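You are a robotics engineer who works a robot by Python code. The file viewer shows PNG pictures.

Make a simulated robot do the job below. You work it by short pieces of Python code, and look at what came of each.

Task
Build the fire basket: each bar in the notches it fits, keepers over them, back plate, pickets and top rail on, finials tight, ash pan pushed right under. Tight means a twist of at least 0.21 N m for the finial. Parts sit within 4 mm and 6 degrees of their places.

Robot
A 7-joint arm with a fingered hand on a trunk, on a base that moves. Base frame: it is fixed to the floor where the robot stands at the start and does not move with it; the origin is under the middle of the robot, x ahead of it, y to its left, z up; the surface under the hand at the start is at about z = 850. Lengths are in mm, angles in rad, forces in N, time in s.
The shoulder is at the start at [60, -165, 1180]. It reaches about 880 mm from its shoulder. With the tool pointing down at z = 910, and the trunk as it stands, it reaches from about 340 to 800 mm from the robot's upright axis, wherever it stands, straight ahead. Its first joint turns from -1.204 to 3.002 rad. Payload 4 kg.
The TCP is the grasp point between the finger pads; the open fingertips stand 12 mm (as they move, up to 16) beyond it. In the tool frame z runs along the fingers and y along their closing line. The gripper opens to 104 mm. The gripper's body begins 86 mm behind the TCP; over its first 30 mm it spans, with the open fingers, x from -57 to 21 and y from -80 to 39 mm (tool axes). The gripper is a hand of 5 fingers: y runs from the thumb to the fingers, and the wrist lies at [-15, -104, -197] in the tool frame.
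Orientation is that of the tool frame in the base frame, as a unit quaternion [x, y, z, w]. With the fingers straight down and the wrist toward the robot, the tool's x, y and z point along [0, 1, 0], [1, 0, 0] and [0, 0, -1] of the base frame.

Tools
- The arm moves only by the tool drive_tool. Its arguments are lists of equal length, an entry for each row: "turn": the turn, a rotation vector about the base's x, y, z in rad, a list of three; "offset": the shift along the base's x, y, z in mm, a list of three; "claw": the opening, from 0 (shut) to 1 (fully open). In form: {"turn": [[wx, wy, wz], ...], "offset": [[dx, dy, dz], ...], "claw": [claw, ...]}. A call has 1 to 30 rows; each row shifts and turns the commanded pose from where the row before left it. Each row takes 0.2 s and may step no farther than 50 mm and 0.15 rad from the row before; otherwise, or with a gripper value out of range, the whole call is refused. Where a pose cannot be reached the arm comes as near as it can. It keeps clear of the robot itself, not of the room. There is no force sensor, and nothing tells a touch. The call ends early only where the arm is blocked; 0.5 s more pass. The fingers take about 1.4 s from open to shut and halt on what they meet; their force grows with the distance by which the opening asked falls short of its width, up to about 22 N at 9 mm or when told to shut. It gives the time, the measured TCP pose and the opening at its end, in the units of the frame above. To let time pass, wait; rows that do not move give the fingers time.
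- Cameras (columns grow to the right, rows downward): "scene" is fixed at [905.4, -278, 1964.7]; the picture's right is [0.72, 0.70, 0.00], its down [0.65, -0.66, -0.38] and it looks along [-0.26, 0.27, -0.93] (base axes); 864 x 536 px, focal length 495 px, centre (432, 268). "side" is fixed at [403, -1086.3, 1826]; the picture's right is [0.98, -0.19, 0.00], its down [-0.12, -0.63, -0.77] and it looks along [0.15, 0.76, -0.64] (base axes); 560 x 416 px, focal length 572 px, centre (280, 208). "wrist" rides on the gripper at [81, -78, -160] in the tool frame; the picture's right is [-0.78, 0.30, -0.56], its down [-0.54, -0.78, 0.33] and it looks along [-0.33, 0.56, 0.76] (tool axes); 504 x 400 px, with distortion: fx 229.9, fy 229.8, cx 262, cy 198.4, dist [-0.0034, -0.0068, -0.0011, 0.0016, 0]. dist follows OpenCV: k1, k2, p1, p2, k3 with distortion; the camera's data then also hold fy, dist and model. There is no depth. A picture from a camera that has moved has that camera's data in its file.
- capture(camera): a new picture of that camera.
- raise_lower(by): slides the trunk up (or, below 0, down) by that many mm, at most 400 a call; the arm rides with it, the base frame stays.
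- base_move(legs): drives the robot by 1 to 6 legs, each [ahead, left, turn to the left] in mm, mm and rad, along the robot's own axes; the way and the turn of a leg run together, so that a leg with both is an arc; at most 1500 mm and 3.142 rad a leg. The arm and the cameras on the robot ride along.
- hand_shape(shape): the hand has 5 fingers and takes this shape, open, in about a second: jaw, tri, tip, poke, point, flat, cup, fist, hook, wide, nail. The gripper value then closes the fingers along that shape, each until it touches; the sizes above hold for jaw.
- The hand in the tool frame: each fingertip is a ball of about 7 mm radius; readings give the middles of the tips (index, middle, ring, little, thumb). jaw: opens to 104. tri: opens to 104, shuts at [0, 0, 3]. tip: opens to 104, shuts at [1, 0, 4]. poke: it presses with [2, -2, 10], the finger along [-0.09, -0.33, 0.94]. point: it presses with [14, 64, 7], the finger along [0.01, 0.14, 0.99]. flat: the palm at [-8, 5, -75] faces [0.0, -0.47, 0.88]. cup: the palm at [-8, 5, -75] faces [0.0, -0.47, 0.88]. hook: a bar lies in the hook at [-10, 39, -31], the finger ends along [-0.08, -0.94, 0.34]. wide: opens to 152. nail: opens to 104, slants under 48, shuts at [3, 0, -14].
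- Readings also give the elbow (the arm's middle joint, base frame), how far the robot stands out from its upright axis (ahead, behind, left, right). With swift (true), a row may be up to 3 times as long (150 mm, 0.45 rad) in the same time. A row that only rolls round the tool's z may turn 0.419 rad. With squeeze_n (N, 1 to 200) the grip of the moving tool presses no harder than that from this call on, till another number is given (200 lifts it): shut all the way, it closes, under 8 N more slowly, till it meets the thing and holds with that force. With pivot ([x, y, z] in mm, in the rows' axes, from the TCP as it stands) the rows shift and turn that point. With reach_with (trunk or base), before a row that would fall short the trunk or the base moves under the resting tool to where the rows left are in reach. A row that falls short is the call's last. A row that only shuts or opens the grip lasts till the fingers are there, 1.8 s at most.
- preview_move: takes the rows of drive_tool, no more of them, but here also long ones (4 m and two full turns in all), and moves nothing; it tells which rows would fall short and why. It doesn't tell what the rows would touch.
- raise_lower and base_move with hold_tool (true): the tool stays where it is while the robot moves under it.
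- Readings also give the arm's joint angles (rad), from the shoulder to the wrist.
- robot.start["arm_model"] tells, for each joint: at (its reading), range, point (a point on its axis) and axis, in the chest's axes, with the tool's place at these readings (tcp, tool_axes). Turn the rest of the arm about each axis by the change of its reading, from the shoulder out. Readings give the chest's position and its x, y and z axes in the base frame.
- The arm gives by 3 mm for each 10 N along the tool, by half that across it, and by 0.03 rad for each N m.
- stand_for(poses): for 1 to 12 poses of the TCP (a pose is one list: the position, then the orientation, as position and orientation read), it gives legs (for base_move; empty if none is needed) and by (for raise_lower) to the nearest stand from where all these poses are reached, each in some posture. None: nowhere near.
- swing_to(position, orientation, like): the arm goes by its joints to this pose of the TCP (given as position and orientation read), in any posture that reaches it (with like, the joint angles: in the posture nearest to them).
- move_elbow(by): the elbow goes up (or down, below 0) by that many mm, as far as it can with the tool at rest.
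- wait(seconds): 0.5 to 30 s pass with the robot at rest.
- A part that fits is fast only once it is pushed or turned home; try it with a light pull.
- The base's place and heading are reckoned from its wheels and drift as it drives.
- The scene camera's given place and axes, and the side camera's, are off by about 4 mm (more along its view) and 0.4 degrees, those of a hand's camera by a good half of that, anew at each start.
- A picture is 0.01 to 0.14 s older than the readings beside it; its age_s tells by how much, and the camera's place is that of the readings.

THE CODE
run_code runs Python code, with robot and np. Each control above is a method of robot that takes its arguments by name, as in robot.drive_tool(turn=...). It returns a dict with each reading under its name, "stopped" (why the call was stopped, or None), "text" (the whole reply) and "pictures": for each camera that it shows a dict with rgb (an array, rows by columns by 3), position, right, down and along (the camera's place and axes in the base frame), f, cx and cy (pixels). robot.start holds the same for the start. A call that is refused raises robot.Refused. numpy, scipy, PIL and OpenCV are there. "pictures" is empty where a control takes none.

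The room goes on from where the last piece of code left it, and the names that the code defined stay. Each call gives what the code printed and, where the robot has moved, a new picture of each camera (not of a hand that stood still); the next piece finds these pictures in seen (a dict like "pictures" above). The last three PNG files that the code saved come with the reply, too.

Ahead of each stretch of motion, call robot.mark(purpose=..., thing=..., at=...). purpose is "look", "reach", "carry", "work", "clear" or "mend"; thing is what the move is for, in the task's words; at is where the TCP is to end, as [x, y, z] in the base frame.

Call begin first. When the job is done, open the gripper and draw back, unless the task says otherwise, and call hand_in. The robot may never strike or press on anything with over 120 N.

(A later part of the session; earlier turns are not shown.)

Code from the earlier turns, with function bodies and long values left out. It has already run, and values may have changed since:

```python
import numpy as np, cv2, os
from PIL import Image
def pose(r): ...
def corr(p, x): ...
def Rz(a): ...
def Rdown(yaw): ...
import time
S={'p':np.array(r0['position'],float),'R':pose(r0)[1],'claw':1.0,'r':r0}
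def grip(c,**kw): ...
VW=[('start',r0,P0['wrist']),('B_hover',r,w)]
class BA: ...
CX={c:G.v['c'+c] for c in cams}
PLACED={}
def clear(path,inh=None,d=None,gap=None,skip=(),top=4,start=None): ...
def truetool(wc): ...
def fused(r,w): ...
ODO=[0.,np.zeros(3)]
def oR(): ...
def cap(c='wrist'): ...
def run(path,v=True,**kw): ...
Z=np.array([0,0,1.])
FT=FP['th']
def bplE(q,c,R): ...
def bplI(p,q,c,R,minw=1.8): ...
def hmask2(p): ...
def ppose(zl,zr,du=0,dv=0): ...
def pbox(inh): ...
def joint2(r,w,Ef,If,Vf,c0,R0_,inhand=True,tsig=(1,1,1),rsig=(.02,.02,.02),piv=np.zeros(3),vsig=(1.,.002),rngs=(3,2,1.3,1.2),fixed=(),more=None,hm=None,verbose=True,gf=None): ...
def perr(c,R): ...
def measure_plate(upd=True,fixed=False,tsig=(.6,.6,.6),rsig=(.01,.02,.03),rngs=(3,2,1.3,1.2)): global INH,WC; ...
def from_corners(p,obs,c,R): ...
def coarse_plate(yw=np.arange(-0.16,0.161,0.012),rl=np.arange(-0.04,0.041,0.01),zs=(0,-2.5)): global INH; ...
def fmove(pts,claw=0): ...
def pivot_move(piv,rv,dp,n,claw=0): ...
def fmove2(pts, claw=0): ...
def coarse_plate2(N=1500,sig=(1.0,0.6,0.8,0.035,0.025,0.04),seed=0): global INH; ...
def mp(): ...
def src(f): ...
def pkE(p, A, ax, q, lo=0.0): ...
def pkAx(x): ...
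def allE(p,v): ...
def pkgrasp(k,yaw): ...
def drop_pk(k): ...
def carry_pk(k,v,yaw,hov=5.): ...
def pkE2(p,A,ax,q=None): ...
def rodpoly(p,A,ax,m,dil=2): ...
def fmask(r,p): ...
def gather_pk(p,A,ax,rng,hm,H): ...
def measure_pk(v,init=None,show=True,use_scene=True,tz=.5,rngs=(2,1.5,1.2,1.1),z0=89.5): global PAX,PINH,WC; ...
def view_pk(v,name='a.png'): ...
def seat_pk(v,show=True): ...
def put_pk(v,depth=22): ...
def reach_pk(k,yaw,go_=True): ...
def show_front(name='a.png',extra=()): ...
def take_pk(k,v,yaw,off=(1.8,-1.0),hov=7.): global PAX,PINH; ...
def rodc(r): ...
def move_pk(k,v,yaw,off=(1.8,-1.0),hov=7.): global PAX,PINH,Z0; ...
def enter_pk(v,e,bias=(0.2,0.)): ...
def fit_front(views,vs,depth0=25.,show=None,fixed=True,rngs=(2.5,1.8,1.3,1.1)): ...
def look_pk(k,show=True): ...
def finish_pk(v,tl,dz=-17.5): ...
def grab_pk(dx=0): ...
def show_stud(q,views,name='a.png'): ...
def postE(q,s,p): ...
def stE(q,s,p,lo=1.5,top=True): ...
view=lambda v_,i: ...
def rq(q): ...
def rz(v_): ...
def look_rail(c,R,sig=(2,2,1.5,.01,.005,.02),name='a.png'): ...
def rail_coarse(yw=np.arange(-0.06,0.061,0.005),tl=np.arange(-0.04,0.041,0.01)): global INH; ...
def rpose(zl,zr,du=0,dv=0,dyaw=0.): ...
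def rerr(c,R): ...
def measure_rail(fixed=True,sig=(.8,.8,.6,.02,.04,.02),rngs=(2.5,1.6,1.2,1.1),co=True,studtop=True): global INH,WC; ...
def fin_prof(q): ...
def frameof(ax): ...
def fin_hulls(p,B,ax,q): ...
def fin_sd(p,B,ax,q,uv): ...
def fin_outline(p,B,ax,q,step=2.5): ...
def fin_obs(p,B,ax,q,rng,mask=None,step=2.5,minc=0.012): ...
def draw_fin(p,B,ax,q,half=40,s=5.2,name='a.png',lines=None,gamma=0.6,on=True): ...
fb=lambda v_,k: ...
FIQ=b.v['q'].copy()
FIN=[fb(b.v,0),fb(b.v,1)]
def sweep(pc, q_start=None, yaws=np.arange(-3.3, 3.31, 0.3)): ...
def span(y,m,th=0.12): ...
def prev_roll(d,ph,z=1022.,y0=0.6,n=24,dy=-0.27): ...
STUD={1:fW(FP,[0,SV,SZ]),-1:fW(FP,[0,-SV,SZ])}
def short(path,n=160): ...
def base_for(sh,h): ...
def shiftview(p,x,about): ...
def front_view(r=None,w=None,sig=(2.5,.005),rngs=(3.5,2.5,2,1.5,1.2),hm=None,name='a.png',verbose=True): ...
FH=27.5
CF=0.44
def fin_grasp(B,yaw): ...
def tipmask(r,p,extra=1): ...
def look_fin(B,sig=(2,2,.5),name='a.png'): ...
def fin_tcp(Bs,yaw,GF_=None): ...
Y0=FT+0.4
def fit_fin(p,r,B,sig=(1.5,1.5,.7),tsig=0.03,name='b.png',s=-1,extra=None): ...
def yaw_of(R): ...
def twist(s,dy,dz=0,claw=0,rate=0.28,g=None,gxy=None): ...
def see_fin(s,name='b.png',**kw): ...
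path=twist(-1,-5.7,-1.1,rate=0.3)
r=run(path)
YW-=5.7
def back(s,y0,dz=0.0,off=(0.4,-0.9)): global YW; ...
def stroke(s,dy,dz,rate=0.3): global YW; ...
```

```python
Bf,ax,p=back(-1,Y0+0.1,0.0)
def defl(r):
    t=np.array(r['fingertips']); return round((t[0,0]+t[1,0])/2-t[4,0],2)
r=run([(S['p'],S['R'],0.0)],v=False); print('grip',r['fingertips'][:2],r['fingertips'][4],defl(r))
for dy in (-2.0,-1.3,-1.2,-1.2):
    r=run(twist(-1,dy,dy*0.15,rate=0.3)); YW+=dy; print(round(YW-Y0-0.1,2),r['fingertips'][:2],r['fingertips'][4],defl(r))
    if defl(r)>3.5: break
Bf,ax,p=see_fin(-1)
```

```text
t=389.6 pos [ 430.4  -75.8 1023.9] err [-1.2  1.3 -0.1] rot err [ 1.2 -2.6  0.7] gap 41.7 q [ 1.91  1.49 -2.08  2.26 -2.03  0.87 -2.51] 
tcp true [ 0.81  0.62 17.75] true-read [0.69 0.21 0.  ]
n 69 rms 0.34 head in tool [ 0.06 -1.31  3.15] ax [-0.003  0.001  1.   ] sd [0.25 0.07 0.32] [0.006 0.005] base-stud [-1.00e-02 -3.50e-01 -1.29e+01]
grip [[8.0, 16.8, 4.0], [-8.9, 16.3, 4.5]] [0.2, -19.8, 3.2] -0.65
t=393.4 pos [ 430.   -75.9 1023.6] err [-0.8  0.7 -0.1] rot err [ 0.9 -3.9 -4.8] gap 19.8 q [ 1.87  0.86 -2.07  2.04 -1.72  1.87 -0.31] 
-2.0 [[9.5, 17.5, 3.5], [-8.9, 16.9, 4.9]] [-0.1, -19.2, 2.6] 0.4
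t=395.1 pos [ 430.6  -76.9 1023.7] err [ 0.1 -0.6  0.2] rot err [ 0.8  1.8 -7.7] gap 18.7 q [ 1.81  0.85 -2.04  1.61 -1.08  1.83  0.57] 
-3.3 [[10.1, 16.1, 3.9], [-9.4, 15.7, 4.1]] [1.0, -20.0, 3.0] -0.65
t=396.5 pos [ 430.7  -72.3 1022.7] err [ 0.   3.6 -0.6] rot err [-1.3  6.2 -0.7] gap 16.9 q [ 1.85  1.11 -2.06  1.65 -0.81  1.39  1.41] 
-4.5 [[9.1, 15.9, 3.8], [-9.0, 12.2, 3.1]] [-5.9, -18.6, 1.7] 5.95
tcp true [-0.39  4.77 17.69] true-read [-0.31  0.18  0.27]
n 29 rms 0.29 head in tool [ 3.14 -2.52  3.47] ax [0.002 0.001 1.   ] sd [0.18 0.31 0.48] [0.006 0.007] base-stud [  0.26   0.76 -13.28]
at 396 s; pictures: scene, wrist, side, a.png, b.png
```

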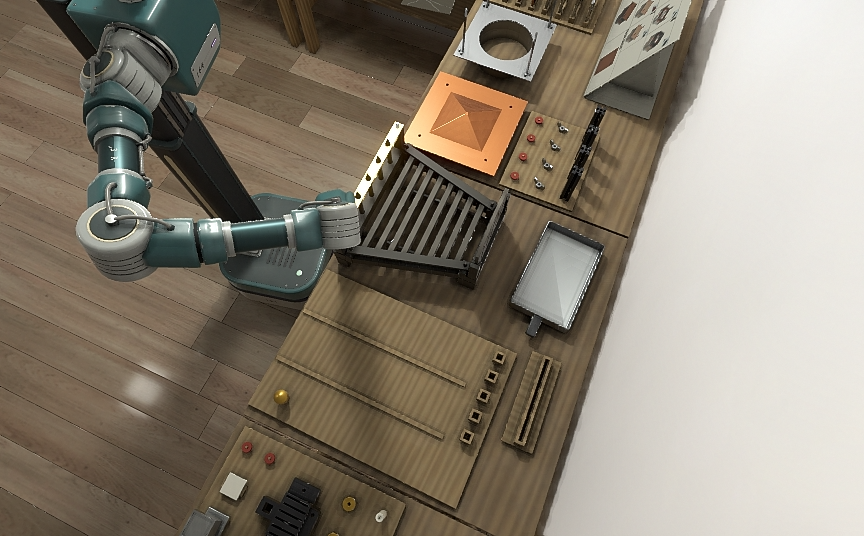

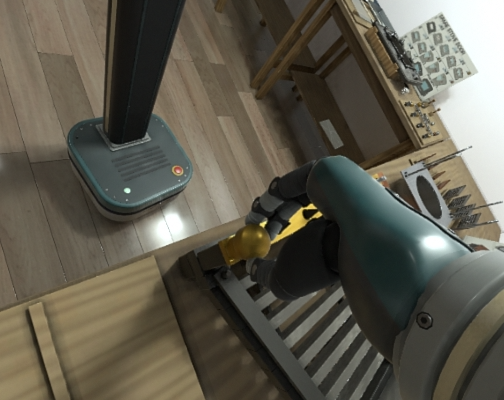

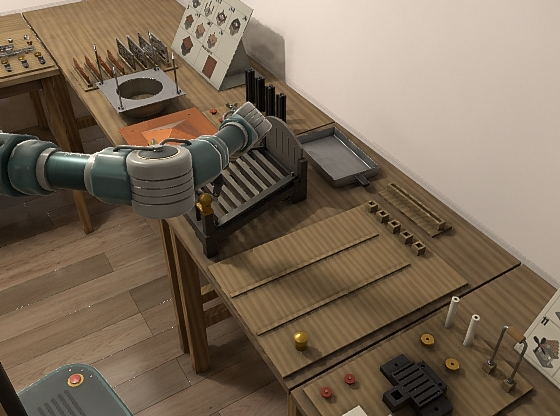

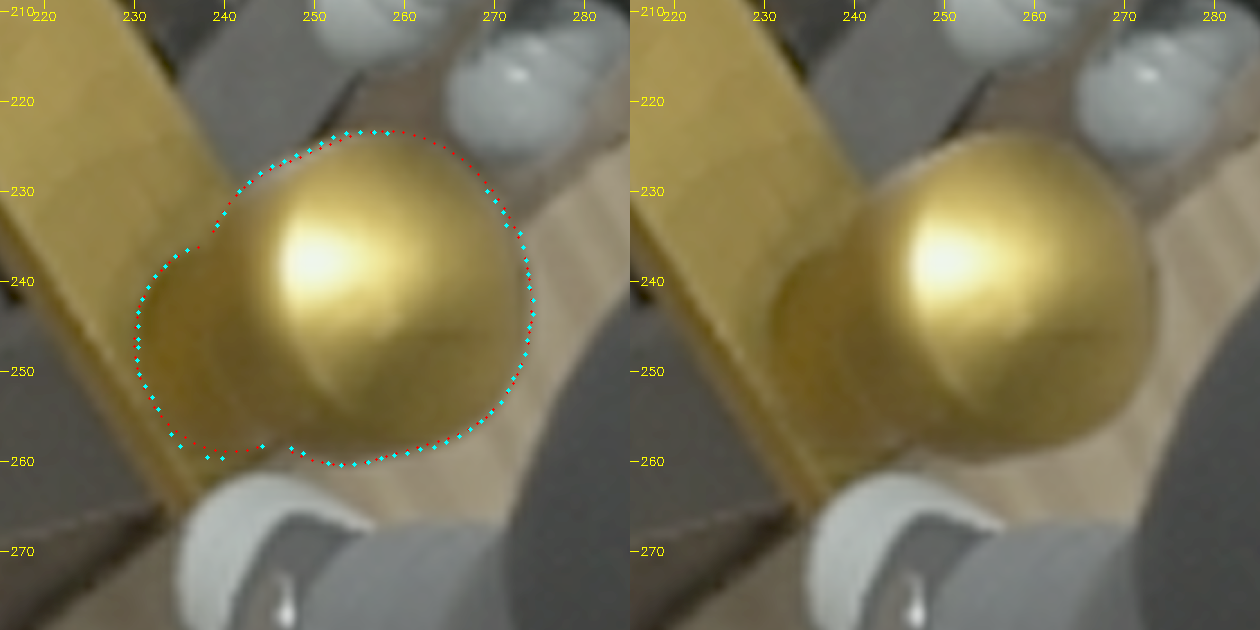

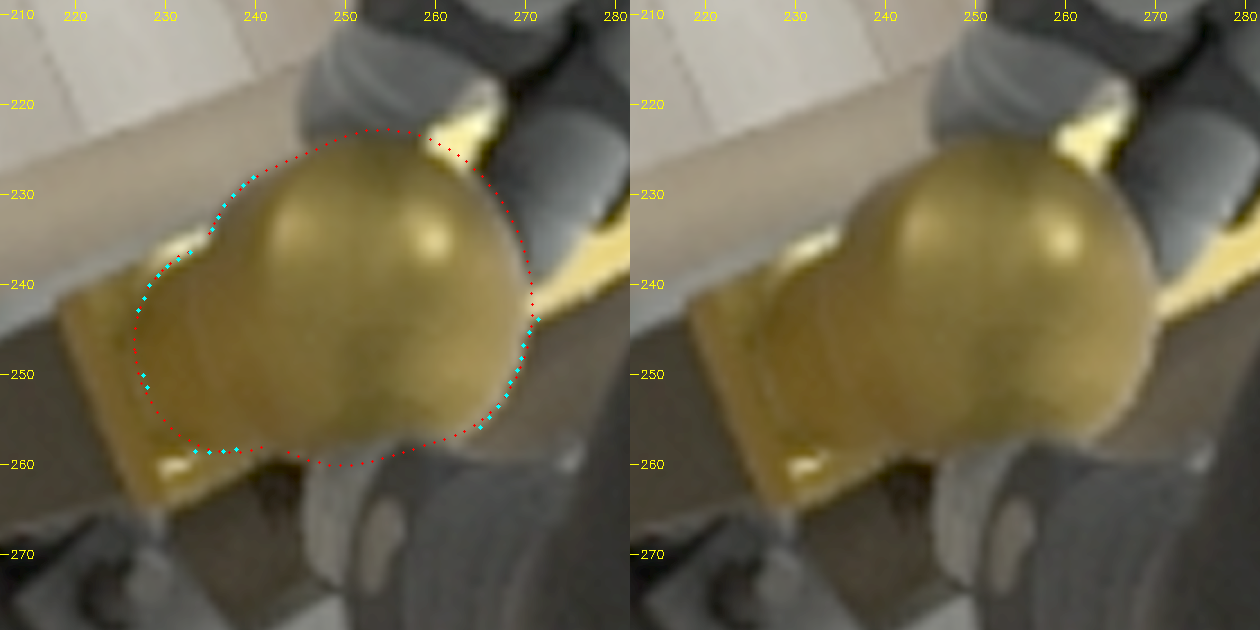

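```python
for dy in (-0.35,):
    r=run(twist(-1,dy,0,rate=0.18)); YW+=dy; print(round(YW-Y0-0.1,2),r['fingertips'][:2],r['fingertips'][4],defl(r), 'err tool',np.round(S['R'].T@(pose(r)[0]-S['p']),1))
Bf,ax,p=see_fin(-1)
```

```text
t=397.3 pos [ 435.1  -70.1 1024.1] err [4.3 5.8 0.8] rot err [10.1  1.7 -1.8] gap 16.3 q [ 1.87  1.23 -2.07  1.74 -0.84  1.19  1.69] 
-4.85 [[6.6, 15.9, 4.2], [-10.6, 8.9, 1.2]] [-5.7, -16.3, 1.1] 3.7 err tool [-7.1  1.5 -0.8]
tcp true [ 3.71  7.78 17.56] true-read [ 0.07  0.58 -0.07]
n 10 rms 0.51 head in tool [-0.44 -1.33  1.68] ax [0.044 0.006 0.999] sd [0.24 0.54 0.64] [0.011 0.009] base-stud [  3.72   6.91 -11.6 ]
at 397 s; pictures: scene, wrist, side, b.png
```

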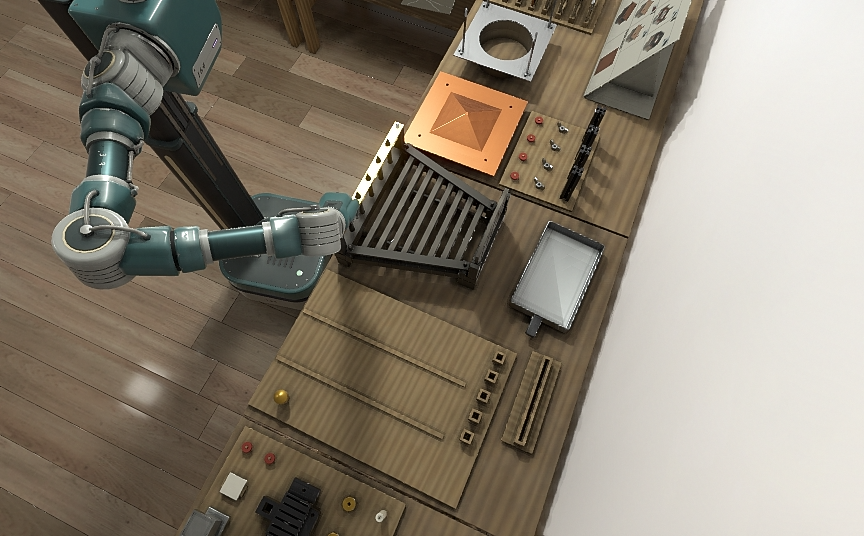

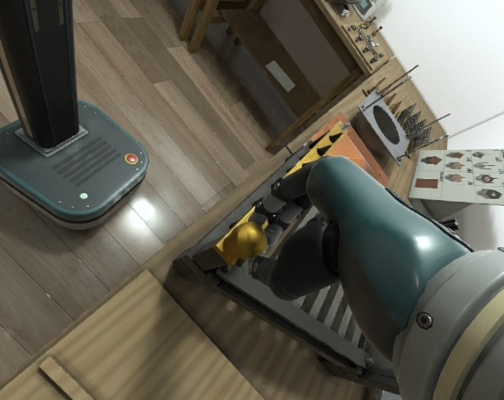

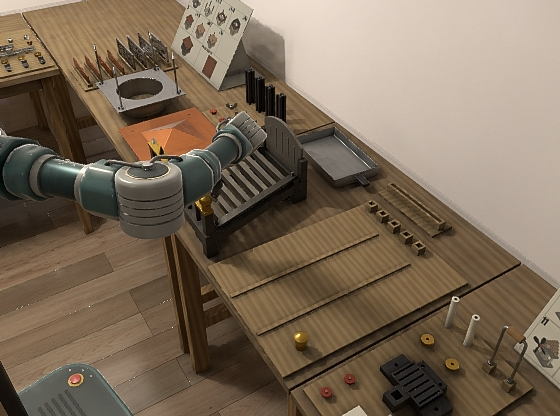

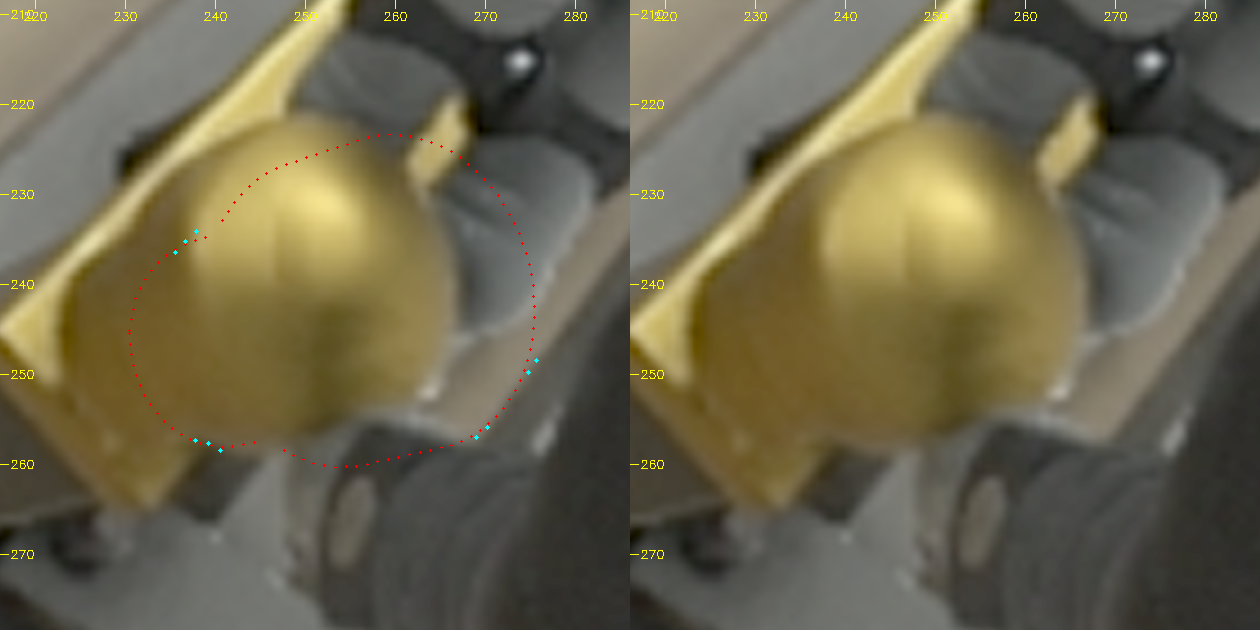

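```python
def rep(r): print('   tips',r['fingertips'][:2],r['fingertips'][4],'defl',defl(r),'err tool',np.round(S['R'].T@(pose(r)[0]-S['p']),1))
def fin_at(s,z=-13.3):
    r=S['r']; time.sleep(0.3); w=fused(r,cap()[0]); VW.append(('fin',r,w)); p=corr(w,CX['wrist']); pm,Rm=truetool(p)
    B=STUD[s]+Z*z; hm=tipmask(r,p); b=BA(); b.add('t',np.zeros(3),[1.5,1.5,0.3])
    for rng in (3,2,1.5,1.2):
        O=fin_obs(p,B+b.v['t'],Z,FIQ,rng,hm,step=1.5); b.solve(lambda v:[fin_sd(p,B+v['t'],Z,FIQ,O[:,:2])/0.4],nfev=6)
    B=B+b.v['t']; g=Rm.T@(B+Z*FH-pm); t=np.array(r['fingertips'])[[0,1,4]]-g
    print('   head in tool',g.round(1),'shift',b.v['t'].round(1),'angles',np.degrees(np.arctan2(t[:,0],np.abs(t[:,1]))).round(0),'r',np.hypot(t[:,0],t[:,1]).round(1))
    Image.fromarray(np.hstack([draw_fin(p,B,Z,FIQ,40,7,name='b.png'),draw_fin(p,B,Z,FIQ,40,7,name='b.png',on=False)])).save('b.png'); return g
g=fin_at(-1)
r=run([(S['p'],S['R'],0.42)]); rep(r); g=fin_at(-1)
```

```text
head in tool [ 7.3 -3.5  3.3] shift [ 0.5 -0.2  0.1] angles [ -2. -55. -45.] r [19.5 21.8 18.2]
t=399.0 pos [ 429.7  -75.3 1022.8] err [-1.1  0.6 -0.5] rot err [ 6.1  6.6 -1.8] gap 43.8 q [ 1.87  1.23 -2.07  1.75 -0.85  1.19  1.69] 
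   tips [[9.8, 28.4, 4.4], [-9.3, 29.5, 4.2]] [0.3, -30.1, 3.0] defl -0.05 err tool [0.4 1.2 0.5]
   head in tool [ 0.4 -3.7  2.7] shift [ 0.9 -0.6  0.2] angles [ 16. -16.  -0.] r [33.4 34.6 26.4]
at 399 s; pictures: scene, wrist, side, b.png
```

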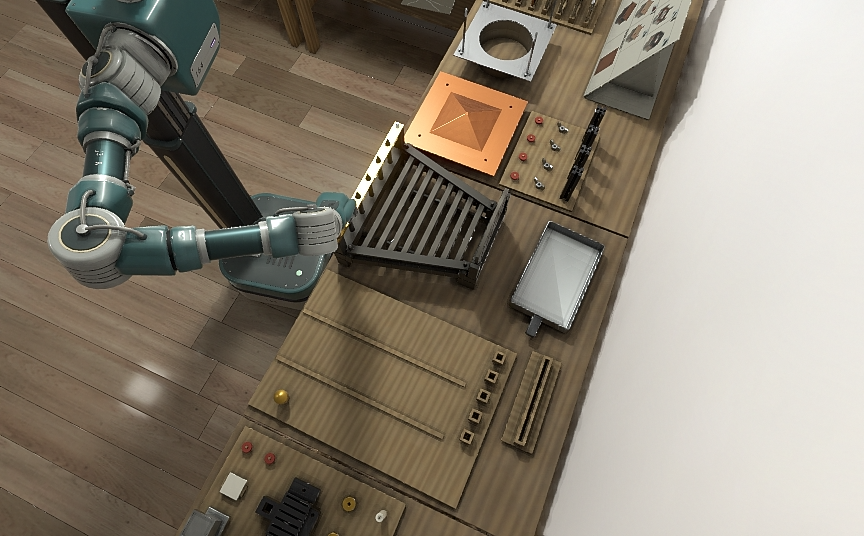

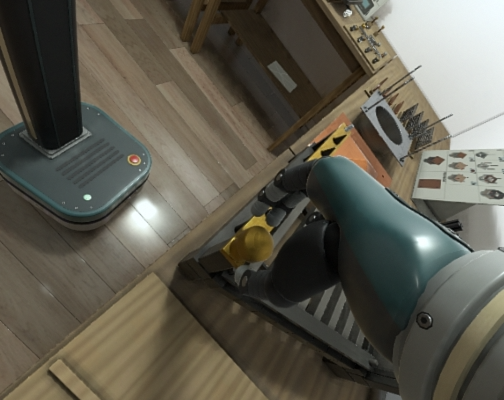

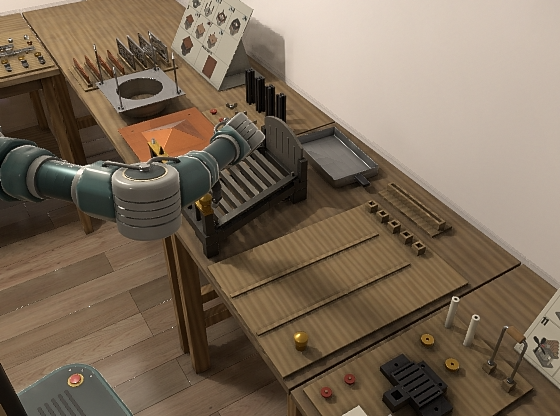

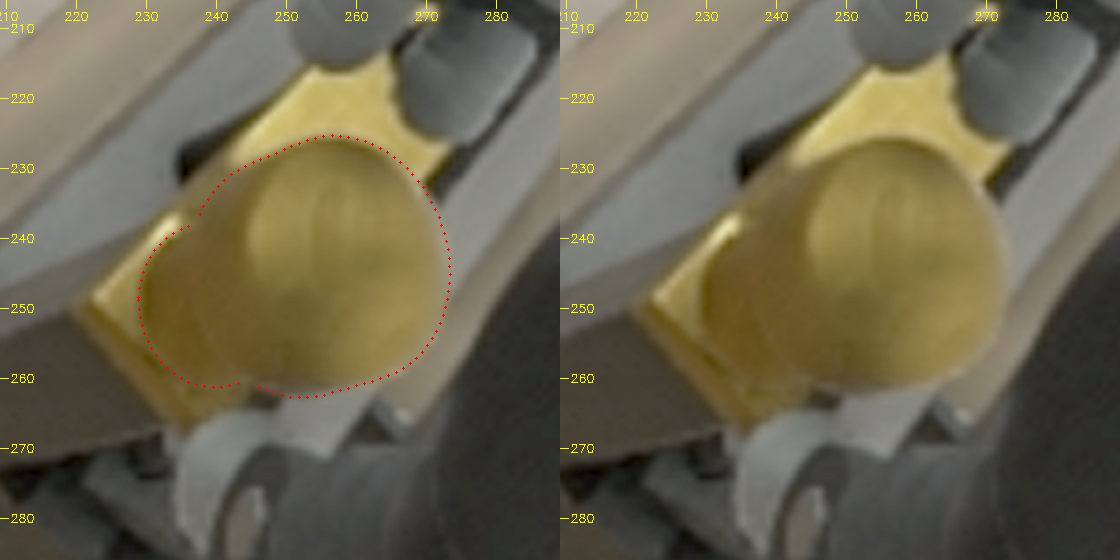

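```python
AXY=STUD[-1][:2]+[0.9,-0.8]
def snug(dy,gx,rate=0.15,gy=-0.8):
    global YW
    n=int(np.ceil(abs(dy)/rate)); g0=S['R'].T@(np.r_[AXY,S['p'][2]]-S['p']); out=[]
    for k in range(1,n+1):
        t=k/n; R_=Rz(dy*t)@S['R']; g_=g0+(np.array([gx,gy,0])-g0)*t; out.append((np.r_[AXY,S['p'][2]]-R_@g_,R_,0))
    r=run(out); YW+=dy; rep(r); return r
p_=np.r_[AXY,S['p'][2]+0.8]-S['R']@np.array([-1.5,-0.5,0])
run([(p_,S['R'],0.38)],v=False); r=grip(0); rep(r); g=fin_at(-1)
r=snug(-0.3,-3.5); g=fin_at(-1)
```

```text
t=401.0 pos [ 429.1  -74.2 1024.7] err [-1.2  3.5  0.6] rot err [ 0.   0.  -1.8] gap 25.6 q [ 1.88  1.24 -2.07  1.75 -0.86  1.2   1.7 ] 
   tips [[8.8, 15.1, 4.2], [-9.2, 18.1, 3.9]] [-0.1, -23.8, 2.3] defl -0.1 err tool [-1.4  3.4 -0.6]
   head in tool [-0.9 -3.5  4.6] shift [ 1.4  0.  -0.1] angles [ 28. -21.   2.] r [21.  23.1 20.3]
t=401.9 pos [ 426.7  -76.2 1025.6] err [-1.5  1.6  1.5] rot err [ 2.4 -1.5  3.6] gap 19.1 q [ 1.9   1.34 -2.08  1.87 -0.96  1.03  1.99] 
   tips [[8.1, 13.0, 3.3], [-8.9, 17.7, 3.9]] [-5.8, -21.1, 2.5] defl 5.4 err tool [ 0.8  2.1 -1.5]
   head in tool [-4.4 -2.1  4.9] shift [0.6 0.6 0.1] angles [ 40. -13.  -4.] r [19.6 20.3 19.1]
at 402 s; pictures: scene, wrist, side, b.png
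```

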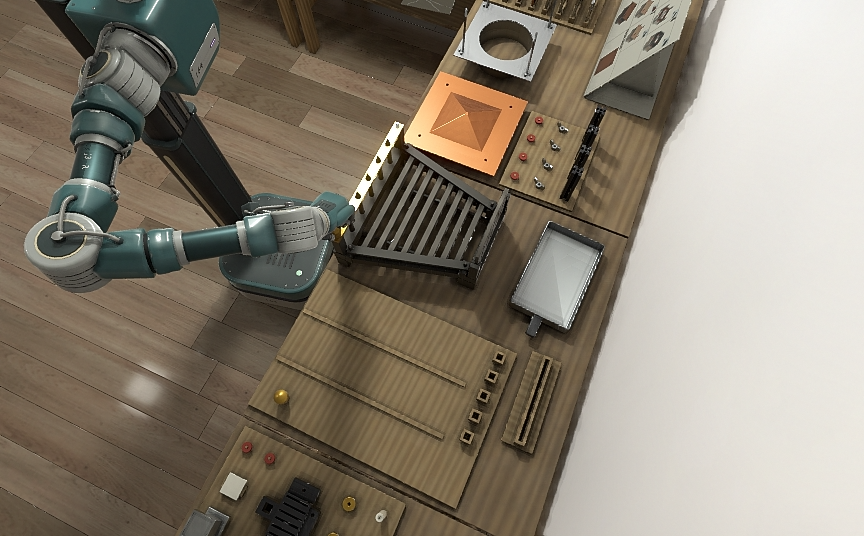

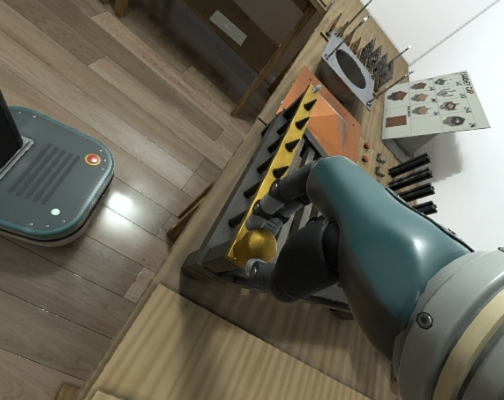

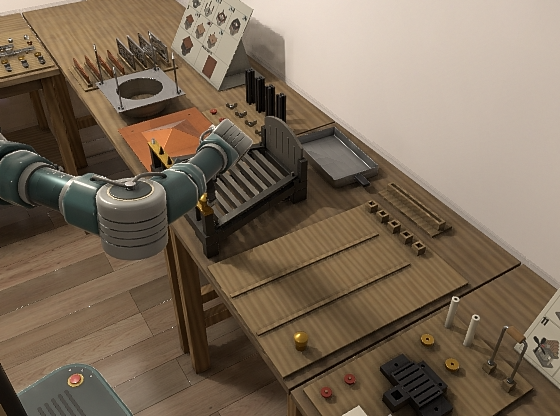

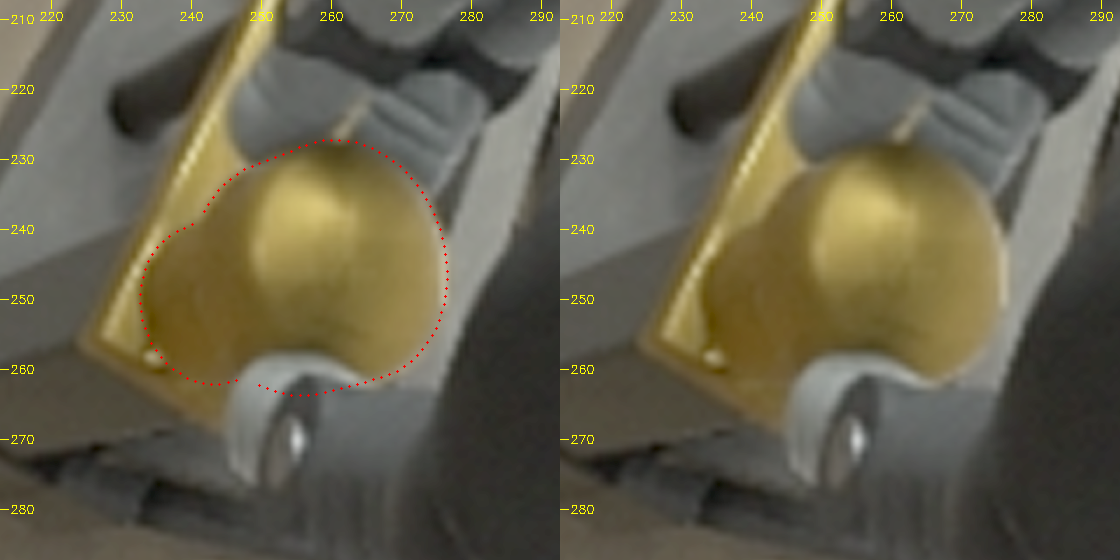

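```python
r=snug(-0.3,-4.0); g=fin_at(-1); print(r["joints allow a turn about the tool's z of"])
```

```text
t=402.8 pos [ 422.6  -72.7 1025.1] err [-5.1  4.1  1. ] rot err [3.6 6.2 2.4] gap 17.1 q [ 1.93  1.42 -2.09  1.98 -1.14  0.88  2.37] 
   tips [[7.3, 7.9, 2.2], [-10.0, 15.0, 3.7]] [11.4, -4.4, -1.5] defl -12.75 err tool [ 4.5  4.7 -1. ]
   head in tool [-6.8 -3.3  5. ] shift [-0.7  2.3  0.1] angles [ 52. -10.  86.] r [18.  18.5 18.2]
[0.349, -5.585]
at 403 s; pictures: scene, wrist, side, b.png
```

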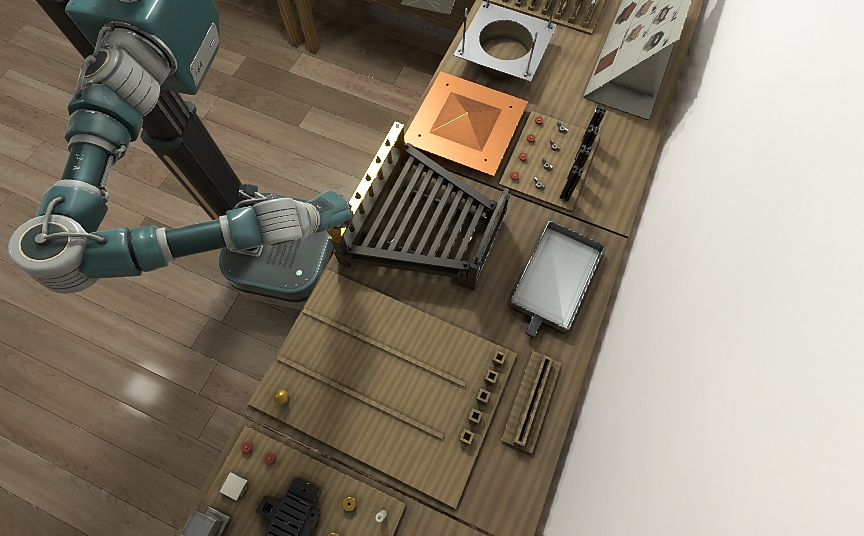

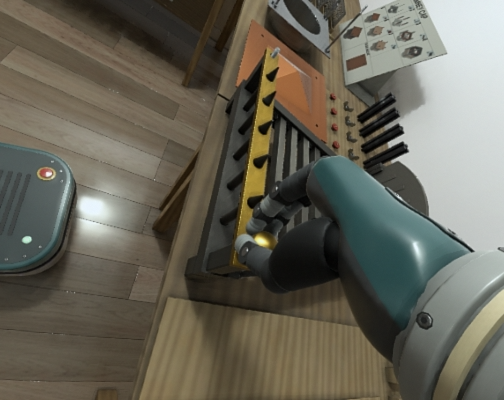

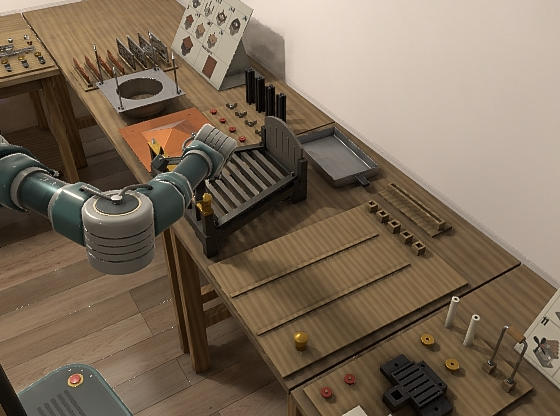

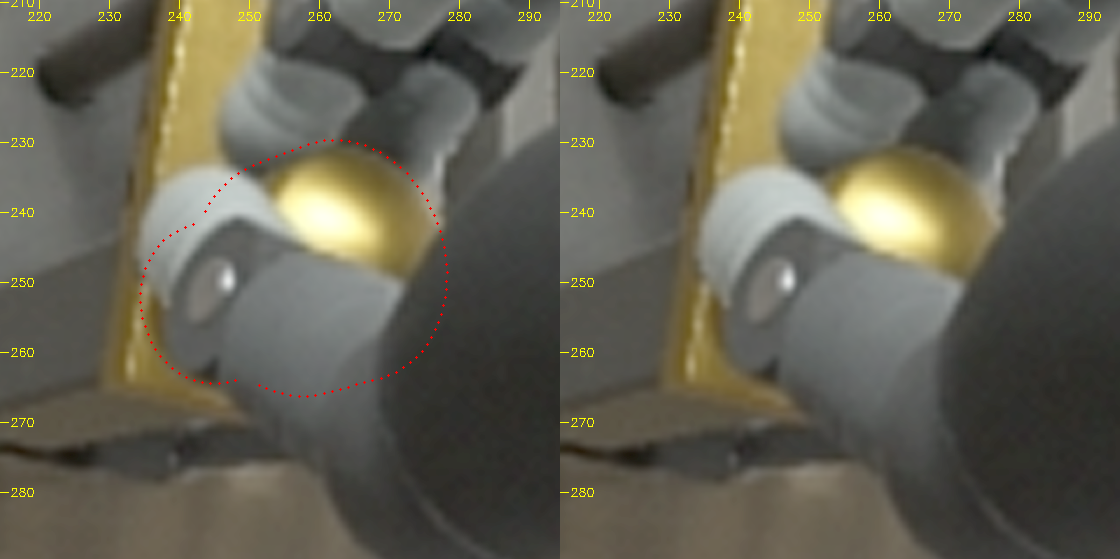

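```python
PLACED['finR']=(STUD[-1]+Z*(-13.3+20),np.array([29.,29,40]),Rz(FT))
R_=S['R']; p_=S['p'].copy(); ex_=R_[:,0]
rel=[(p_+ex_*5,R_,0),(p_+ex_*10,R_,0.2),(p_+ex_*12+Z*2,R_,0.42),(p_+ex_*11+Z*10,R_,0.5),(p_+ex_*8+Z*26,R_,0.5)]
Y2=-1.2
pg,Rg=fin_grasp(FIN[1],Y2)
def yawpath(P,yaws,claws,n,w=None):
    """P: control points (quadratic/cubic Bezier), yaw linear"""
    P=np.array(P); out=[]; w=np.ones(n); w[0]=0.6; w[-1]=0.35; w[-2]=0.75; ts=np.cumsum(w)/w.sum()
    from math import comb
    m=len(P)-1; tt=np.linspace(0,1,200); C=sum(comb(m,i)*(tt**i*(1-tt)**(m-i))[:,None]*P[i] for i in range(m+1)); sl=np.r_[0,np.cumsum(np.linalg.norm(np.diff(C,axis=0),axis=1))]; sl/=sl[-1]
    for t in ts: out.append((np.array([np.interp(t,sl,C[:,k]) for k in range(3)]),Rdown(yaws[0]+(yaws[1]-yaws[0])*t),claws[0]+(claws[1]-claws[0])*t))
    return out
a=rel[-1][0]; e=pg+Z*32
tr=yawpath([a,a+Z*25+(e-a)*[0.35,0.35,0],e+Z*130,e],(YW,Y2),(0.5,CF),14)
path=rel+tr; print(YW,short(path+[(pg,Rg,CF)])); clear(tr,start=dict(p=a,R=R_,claw=0.5))
for x in tr: print(np.round(x[0],0),round(yaw_of(x[1]),2))
```

```text
-4.588310085381359 None
clear: hand-pfinR 10.0@0, hand-fin2 17.5@13, hand-ppkt@-104 33.4@0, hand-studR 38.7@0 of 14
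[ 429.  -95. 1054.] 1.85
[ 444. -124. 1057.] 2.12
[ 459. -153. 1059.] 2.39
[ 474. -182. 1058.] 2.66
[ 490. -211. 1056.] 2.92
[ 505. -240. 1052.] -3.09
[ 520. -269. 1045.] -2.83
[ 534. -296. 1036.] -2.56
[ 549. -323. 1024.] -2.29
[ 562. -348. 1007.] -2.03
[ 573. -370.  984.] -1.76
[ 581. -384.  956.] -1.49
[ 583. -389.  932.] -1.29
[ 584. -390.  921.] -1.2
at 403 s; pictures: scene, wrist, side
```

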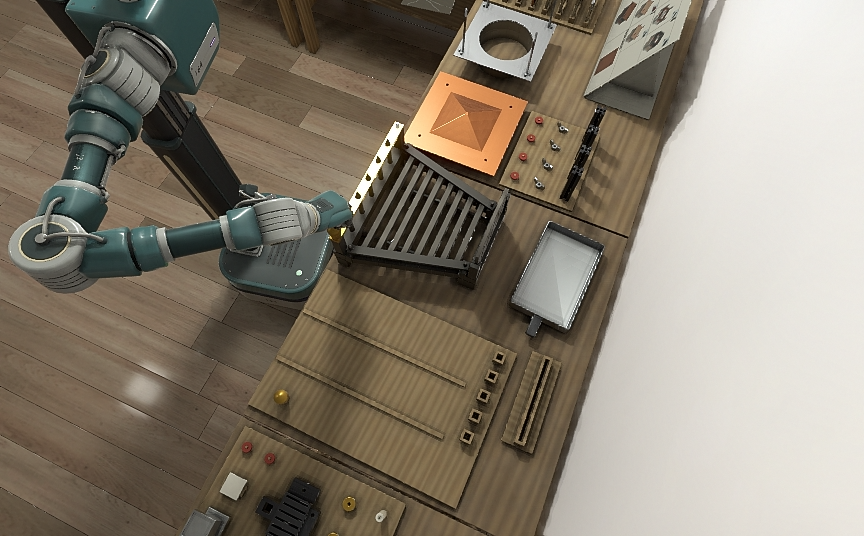

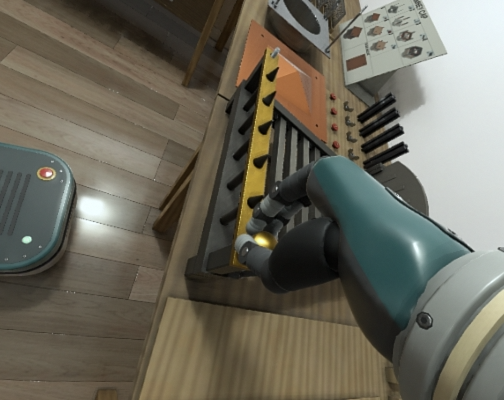

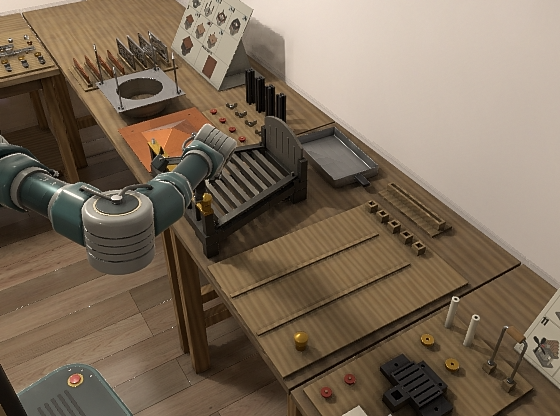

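```python
robot.mark(purpose='clear',thing='finial',at=[float(x) for x in oR().T@(rel[-1][0]-ODO[1])])
r=run(rel); rep(r)
p,p0,p1,dth=front_view(sig=(0.6,.002),rngs=(1.8,1.5,1.5,1.2))
def ex(B,ax): return np.r_[(B-STUD[-1])[:2]/0.25,ax[:2]/0.008]
Bf,ax=fit_fin(p,r,STUD[-1]-Z*13.3,s=-1,extra=ex)
```

```text
t=404.3 pos [ 418.9  -77.9 1051.4] err [-0.9 -0.1  1.3] rot err [ 3.9  2.2 -1.6] gap 50.5 q [ 1.97  1.44 -2.04  2.02 -1.15  0.96  2.42] 
   tips [[9.3, 32.6, 3.7], [-9.4, 33.2, 3.9]] [0.4, -34.7, 2.1] defl -0.45 err tool [ 0.9 -0.  -1.3]
n [4, 2, 2, 40] rms [0.2, 0.7, 1.6, 0.7] view [0.   0.22 0.41] [-1.  -0.1  1.4] odo [ 0.1826  0.0674 -0.0014] rail [-0.3396  0.021   0.0009]
true-read [ 0.49 -0.02 -0.46] [-0.4  0.5 -3. ]
n 56 rms 0.26 head in tool [-11.87  -1.81  29.78] ax [ 0.004 -0.002  1.   ] sd [0.21 0.25 0.43] [0.006 0.006] base-stud [  0.27  -0.62 -13.03]
at 404 s; pictures: scene, wrist, side, a.png, b.png
```

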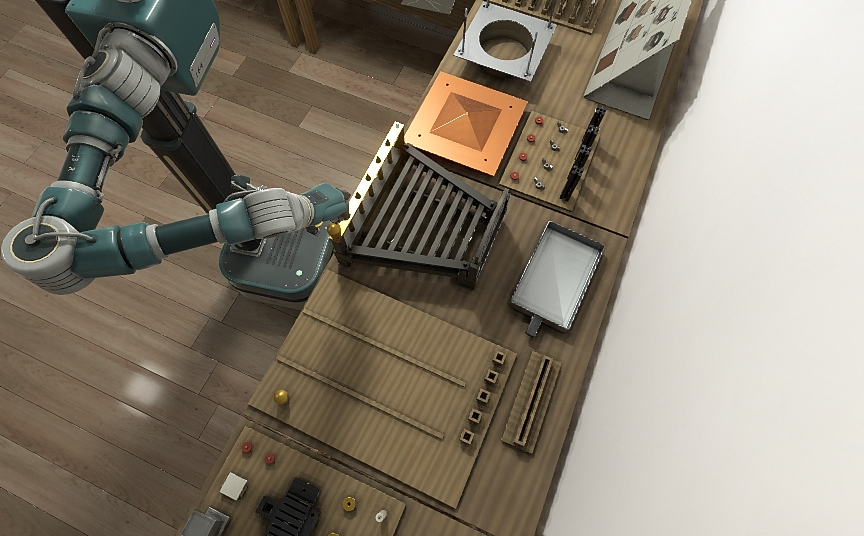

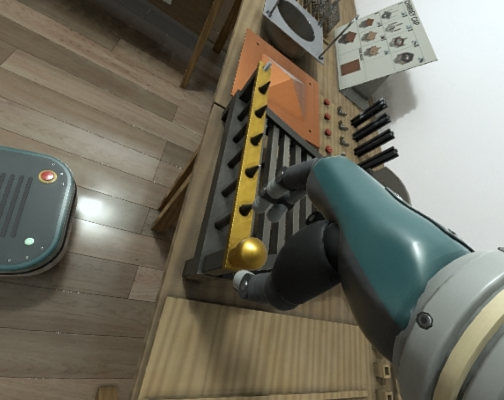

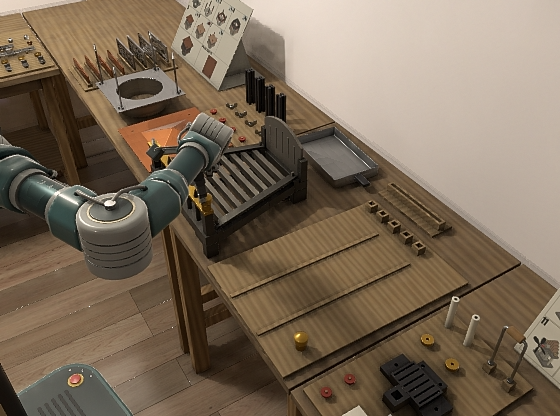

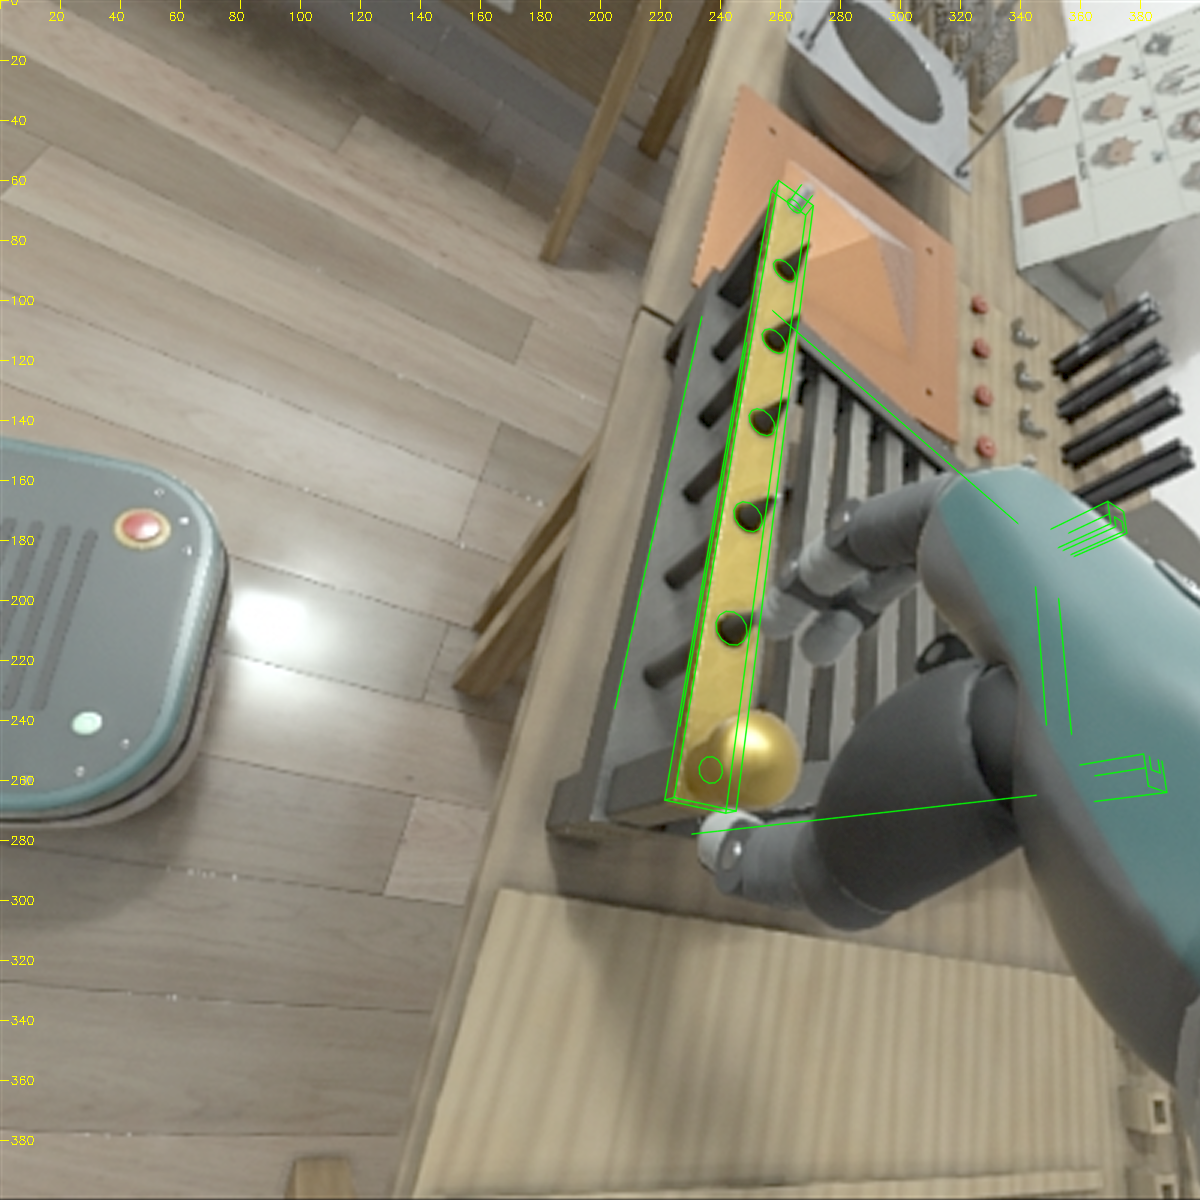

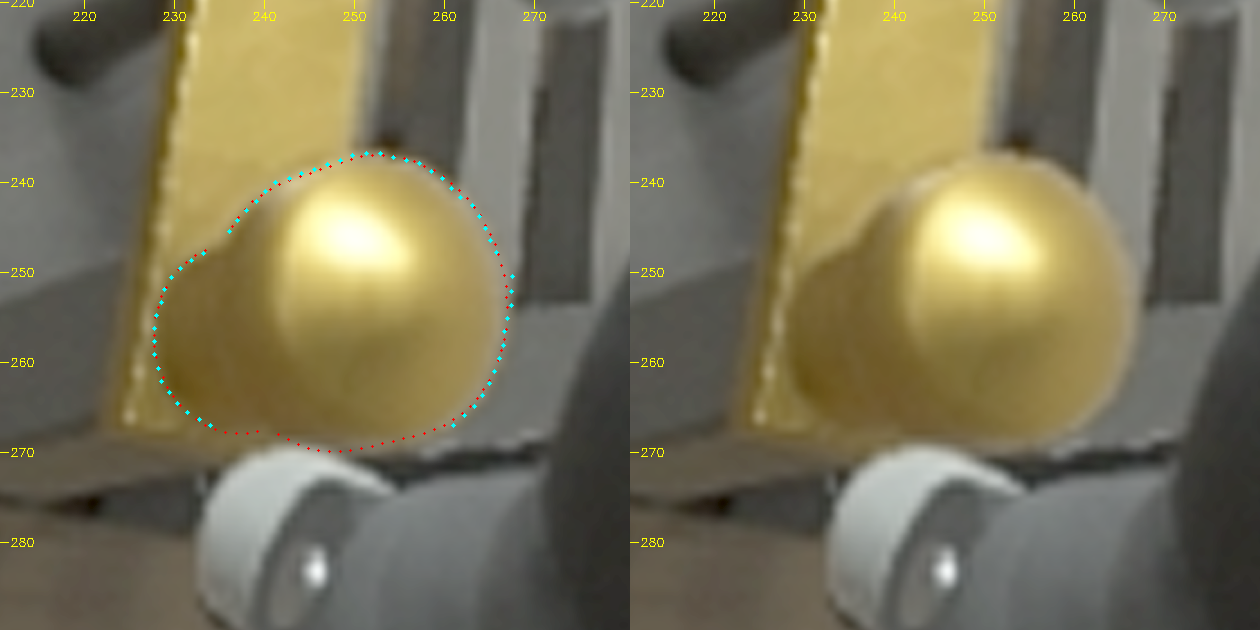

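```python
robot.mark(purpose='reach',thing='finial',at=[float(x) for x in oR().T@(pg-ODO[1])])
try:
    r=run(tr); YW=Y2; rep(r)
    g,B1=look_fin(FIN[1],sig=(3,3,.5))
except robot.Refused as e: print('refused',e)
```

```text
refused row 1 steps farther than a row can; nothing moved
at 404 s; pictures: scene, wrist, side
```

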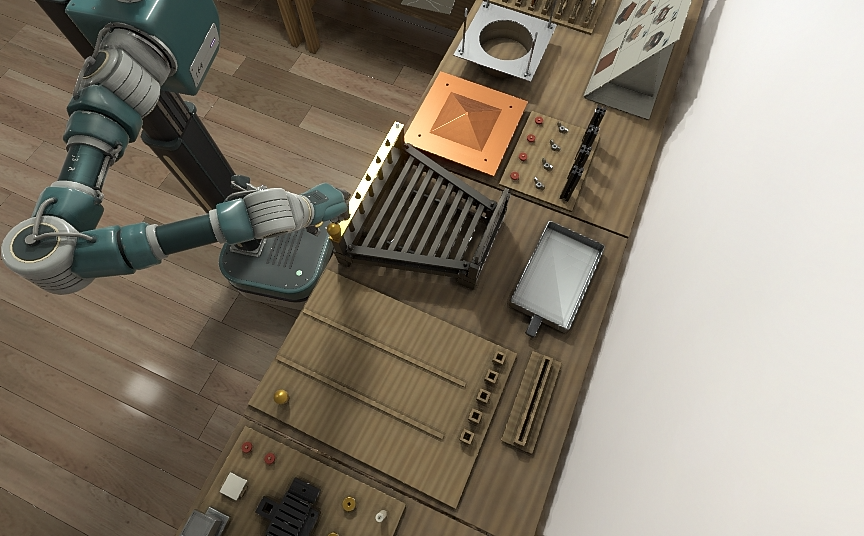

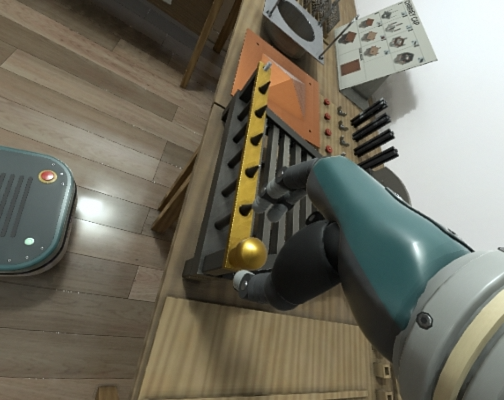

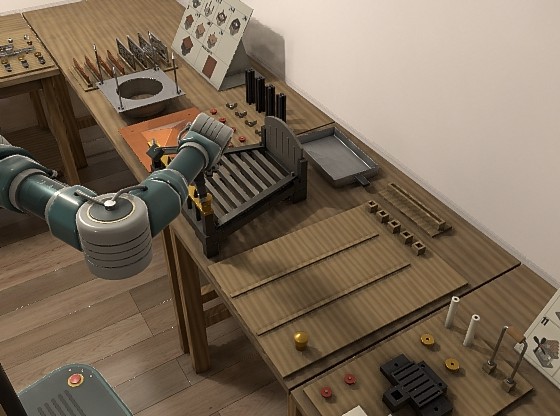

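```python
Y2=-1.6
pg,Rg=fin_grasp(FIN[1],Y2); a=S['p'].copy(); e=pg+Z*32
tr=yawpath([a,a+Z*25+(e-a)*[0.35,0.35,0],e+Z*130,e],(YW,Y2),(0.5,CF),22)
s_=short(tr+[(pg,Rg,CF)]); print(s_); c_=clear(tr)
if s_=='None' and c_>5:
    robot.mark(purpose='reach',thing='finial',at=[float(x) for x in oR().T@(pg-ODO[1])])
    r=run(tr); YW=Y2; rep(r)
    g,B1=look_fin(FIN[1],sig=(3,3,.5))
```

```text
None
clear: hand-pfinR 9.8@1, hand-fin2 15.3@21, hand-ppkt@-104 31.6@0, hand-studR 38.5@1 of 22
t=409.3 pos [ 583.9 -387.6  920.2] err [-0.   2.3 -0.6] rot err [ 0.1  6.  -0.4] gap 46.2 q [ 1.7   1.32 -2.18  1.38 -1.95  1.53 -0.82] 
   tips [[8.7, 29.6, 3.2], [-9.0, 30.2, 3.3]] [1.1, -31.1, 3.1] defl -1.25 err tool [-0.1 -2.3  0.6]
n 39 shift [-0.11  0.22 -0.01] sd [0.21 0.2  0.42] head in tool [ 1.28  2.47 35.09]
at 409 s; pictures: scene, wrist, side, a.png
```

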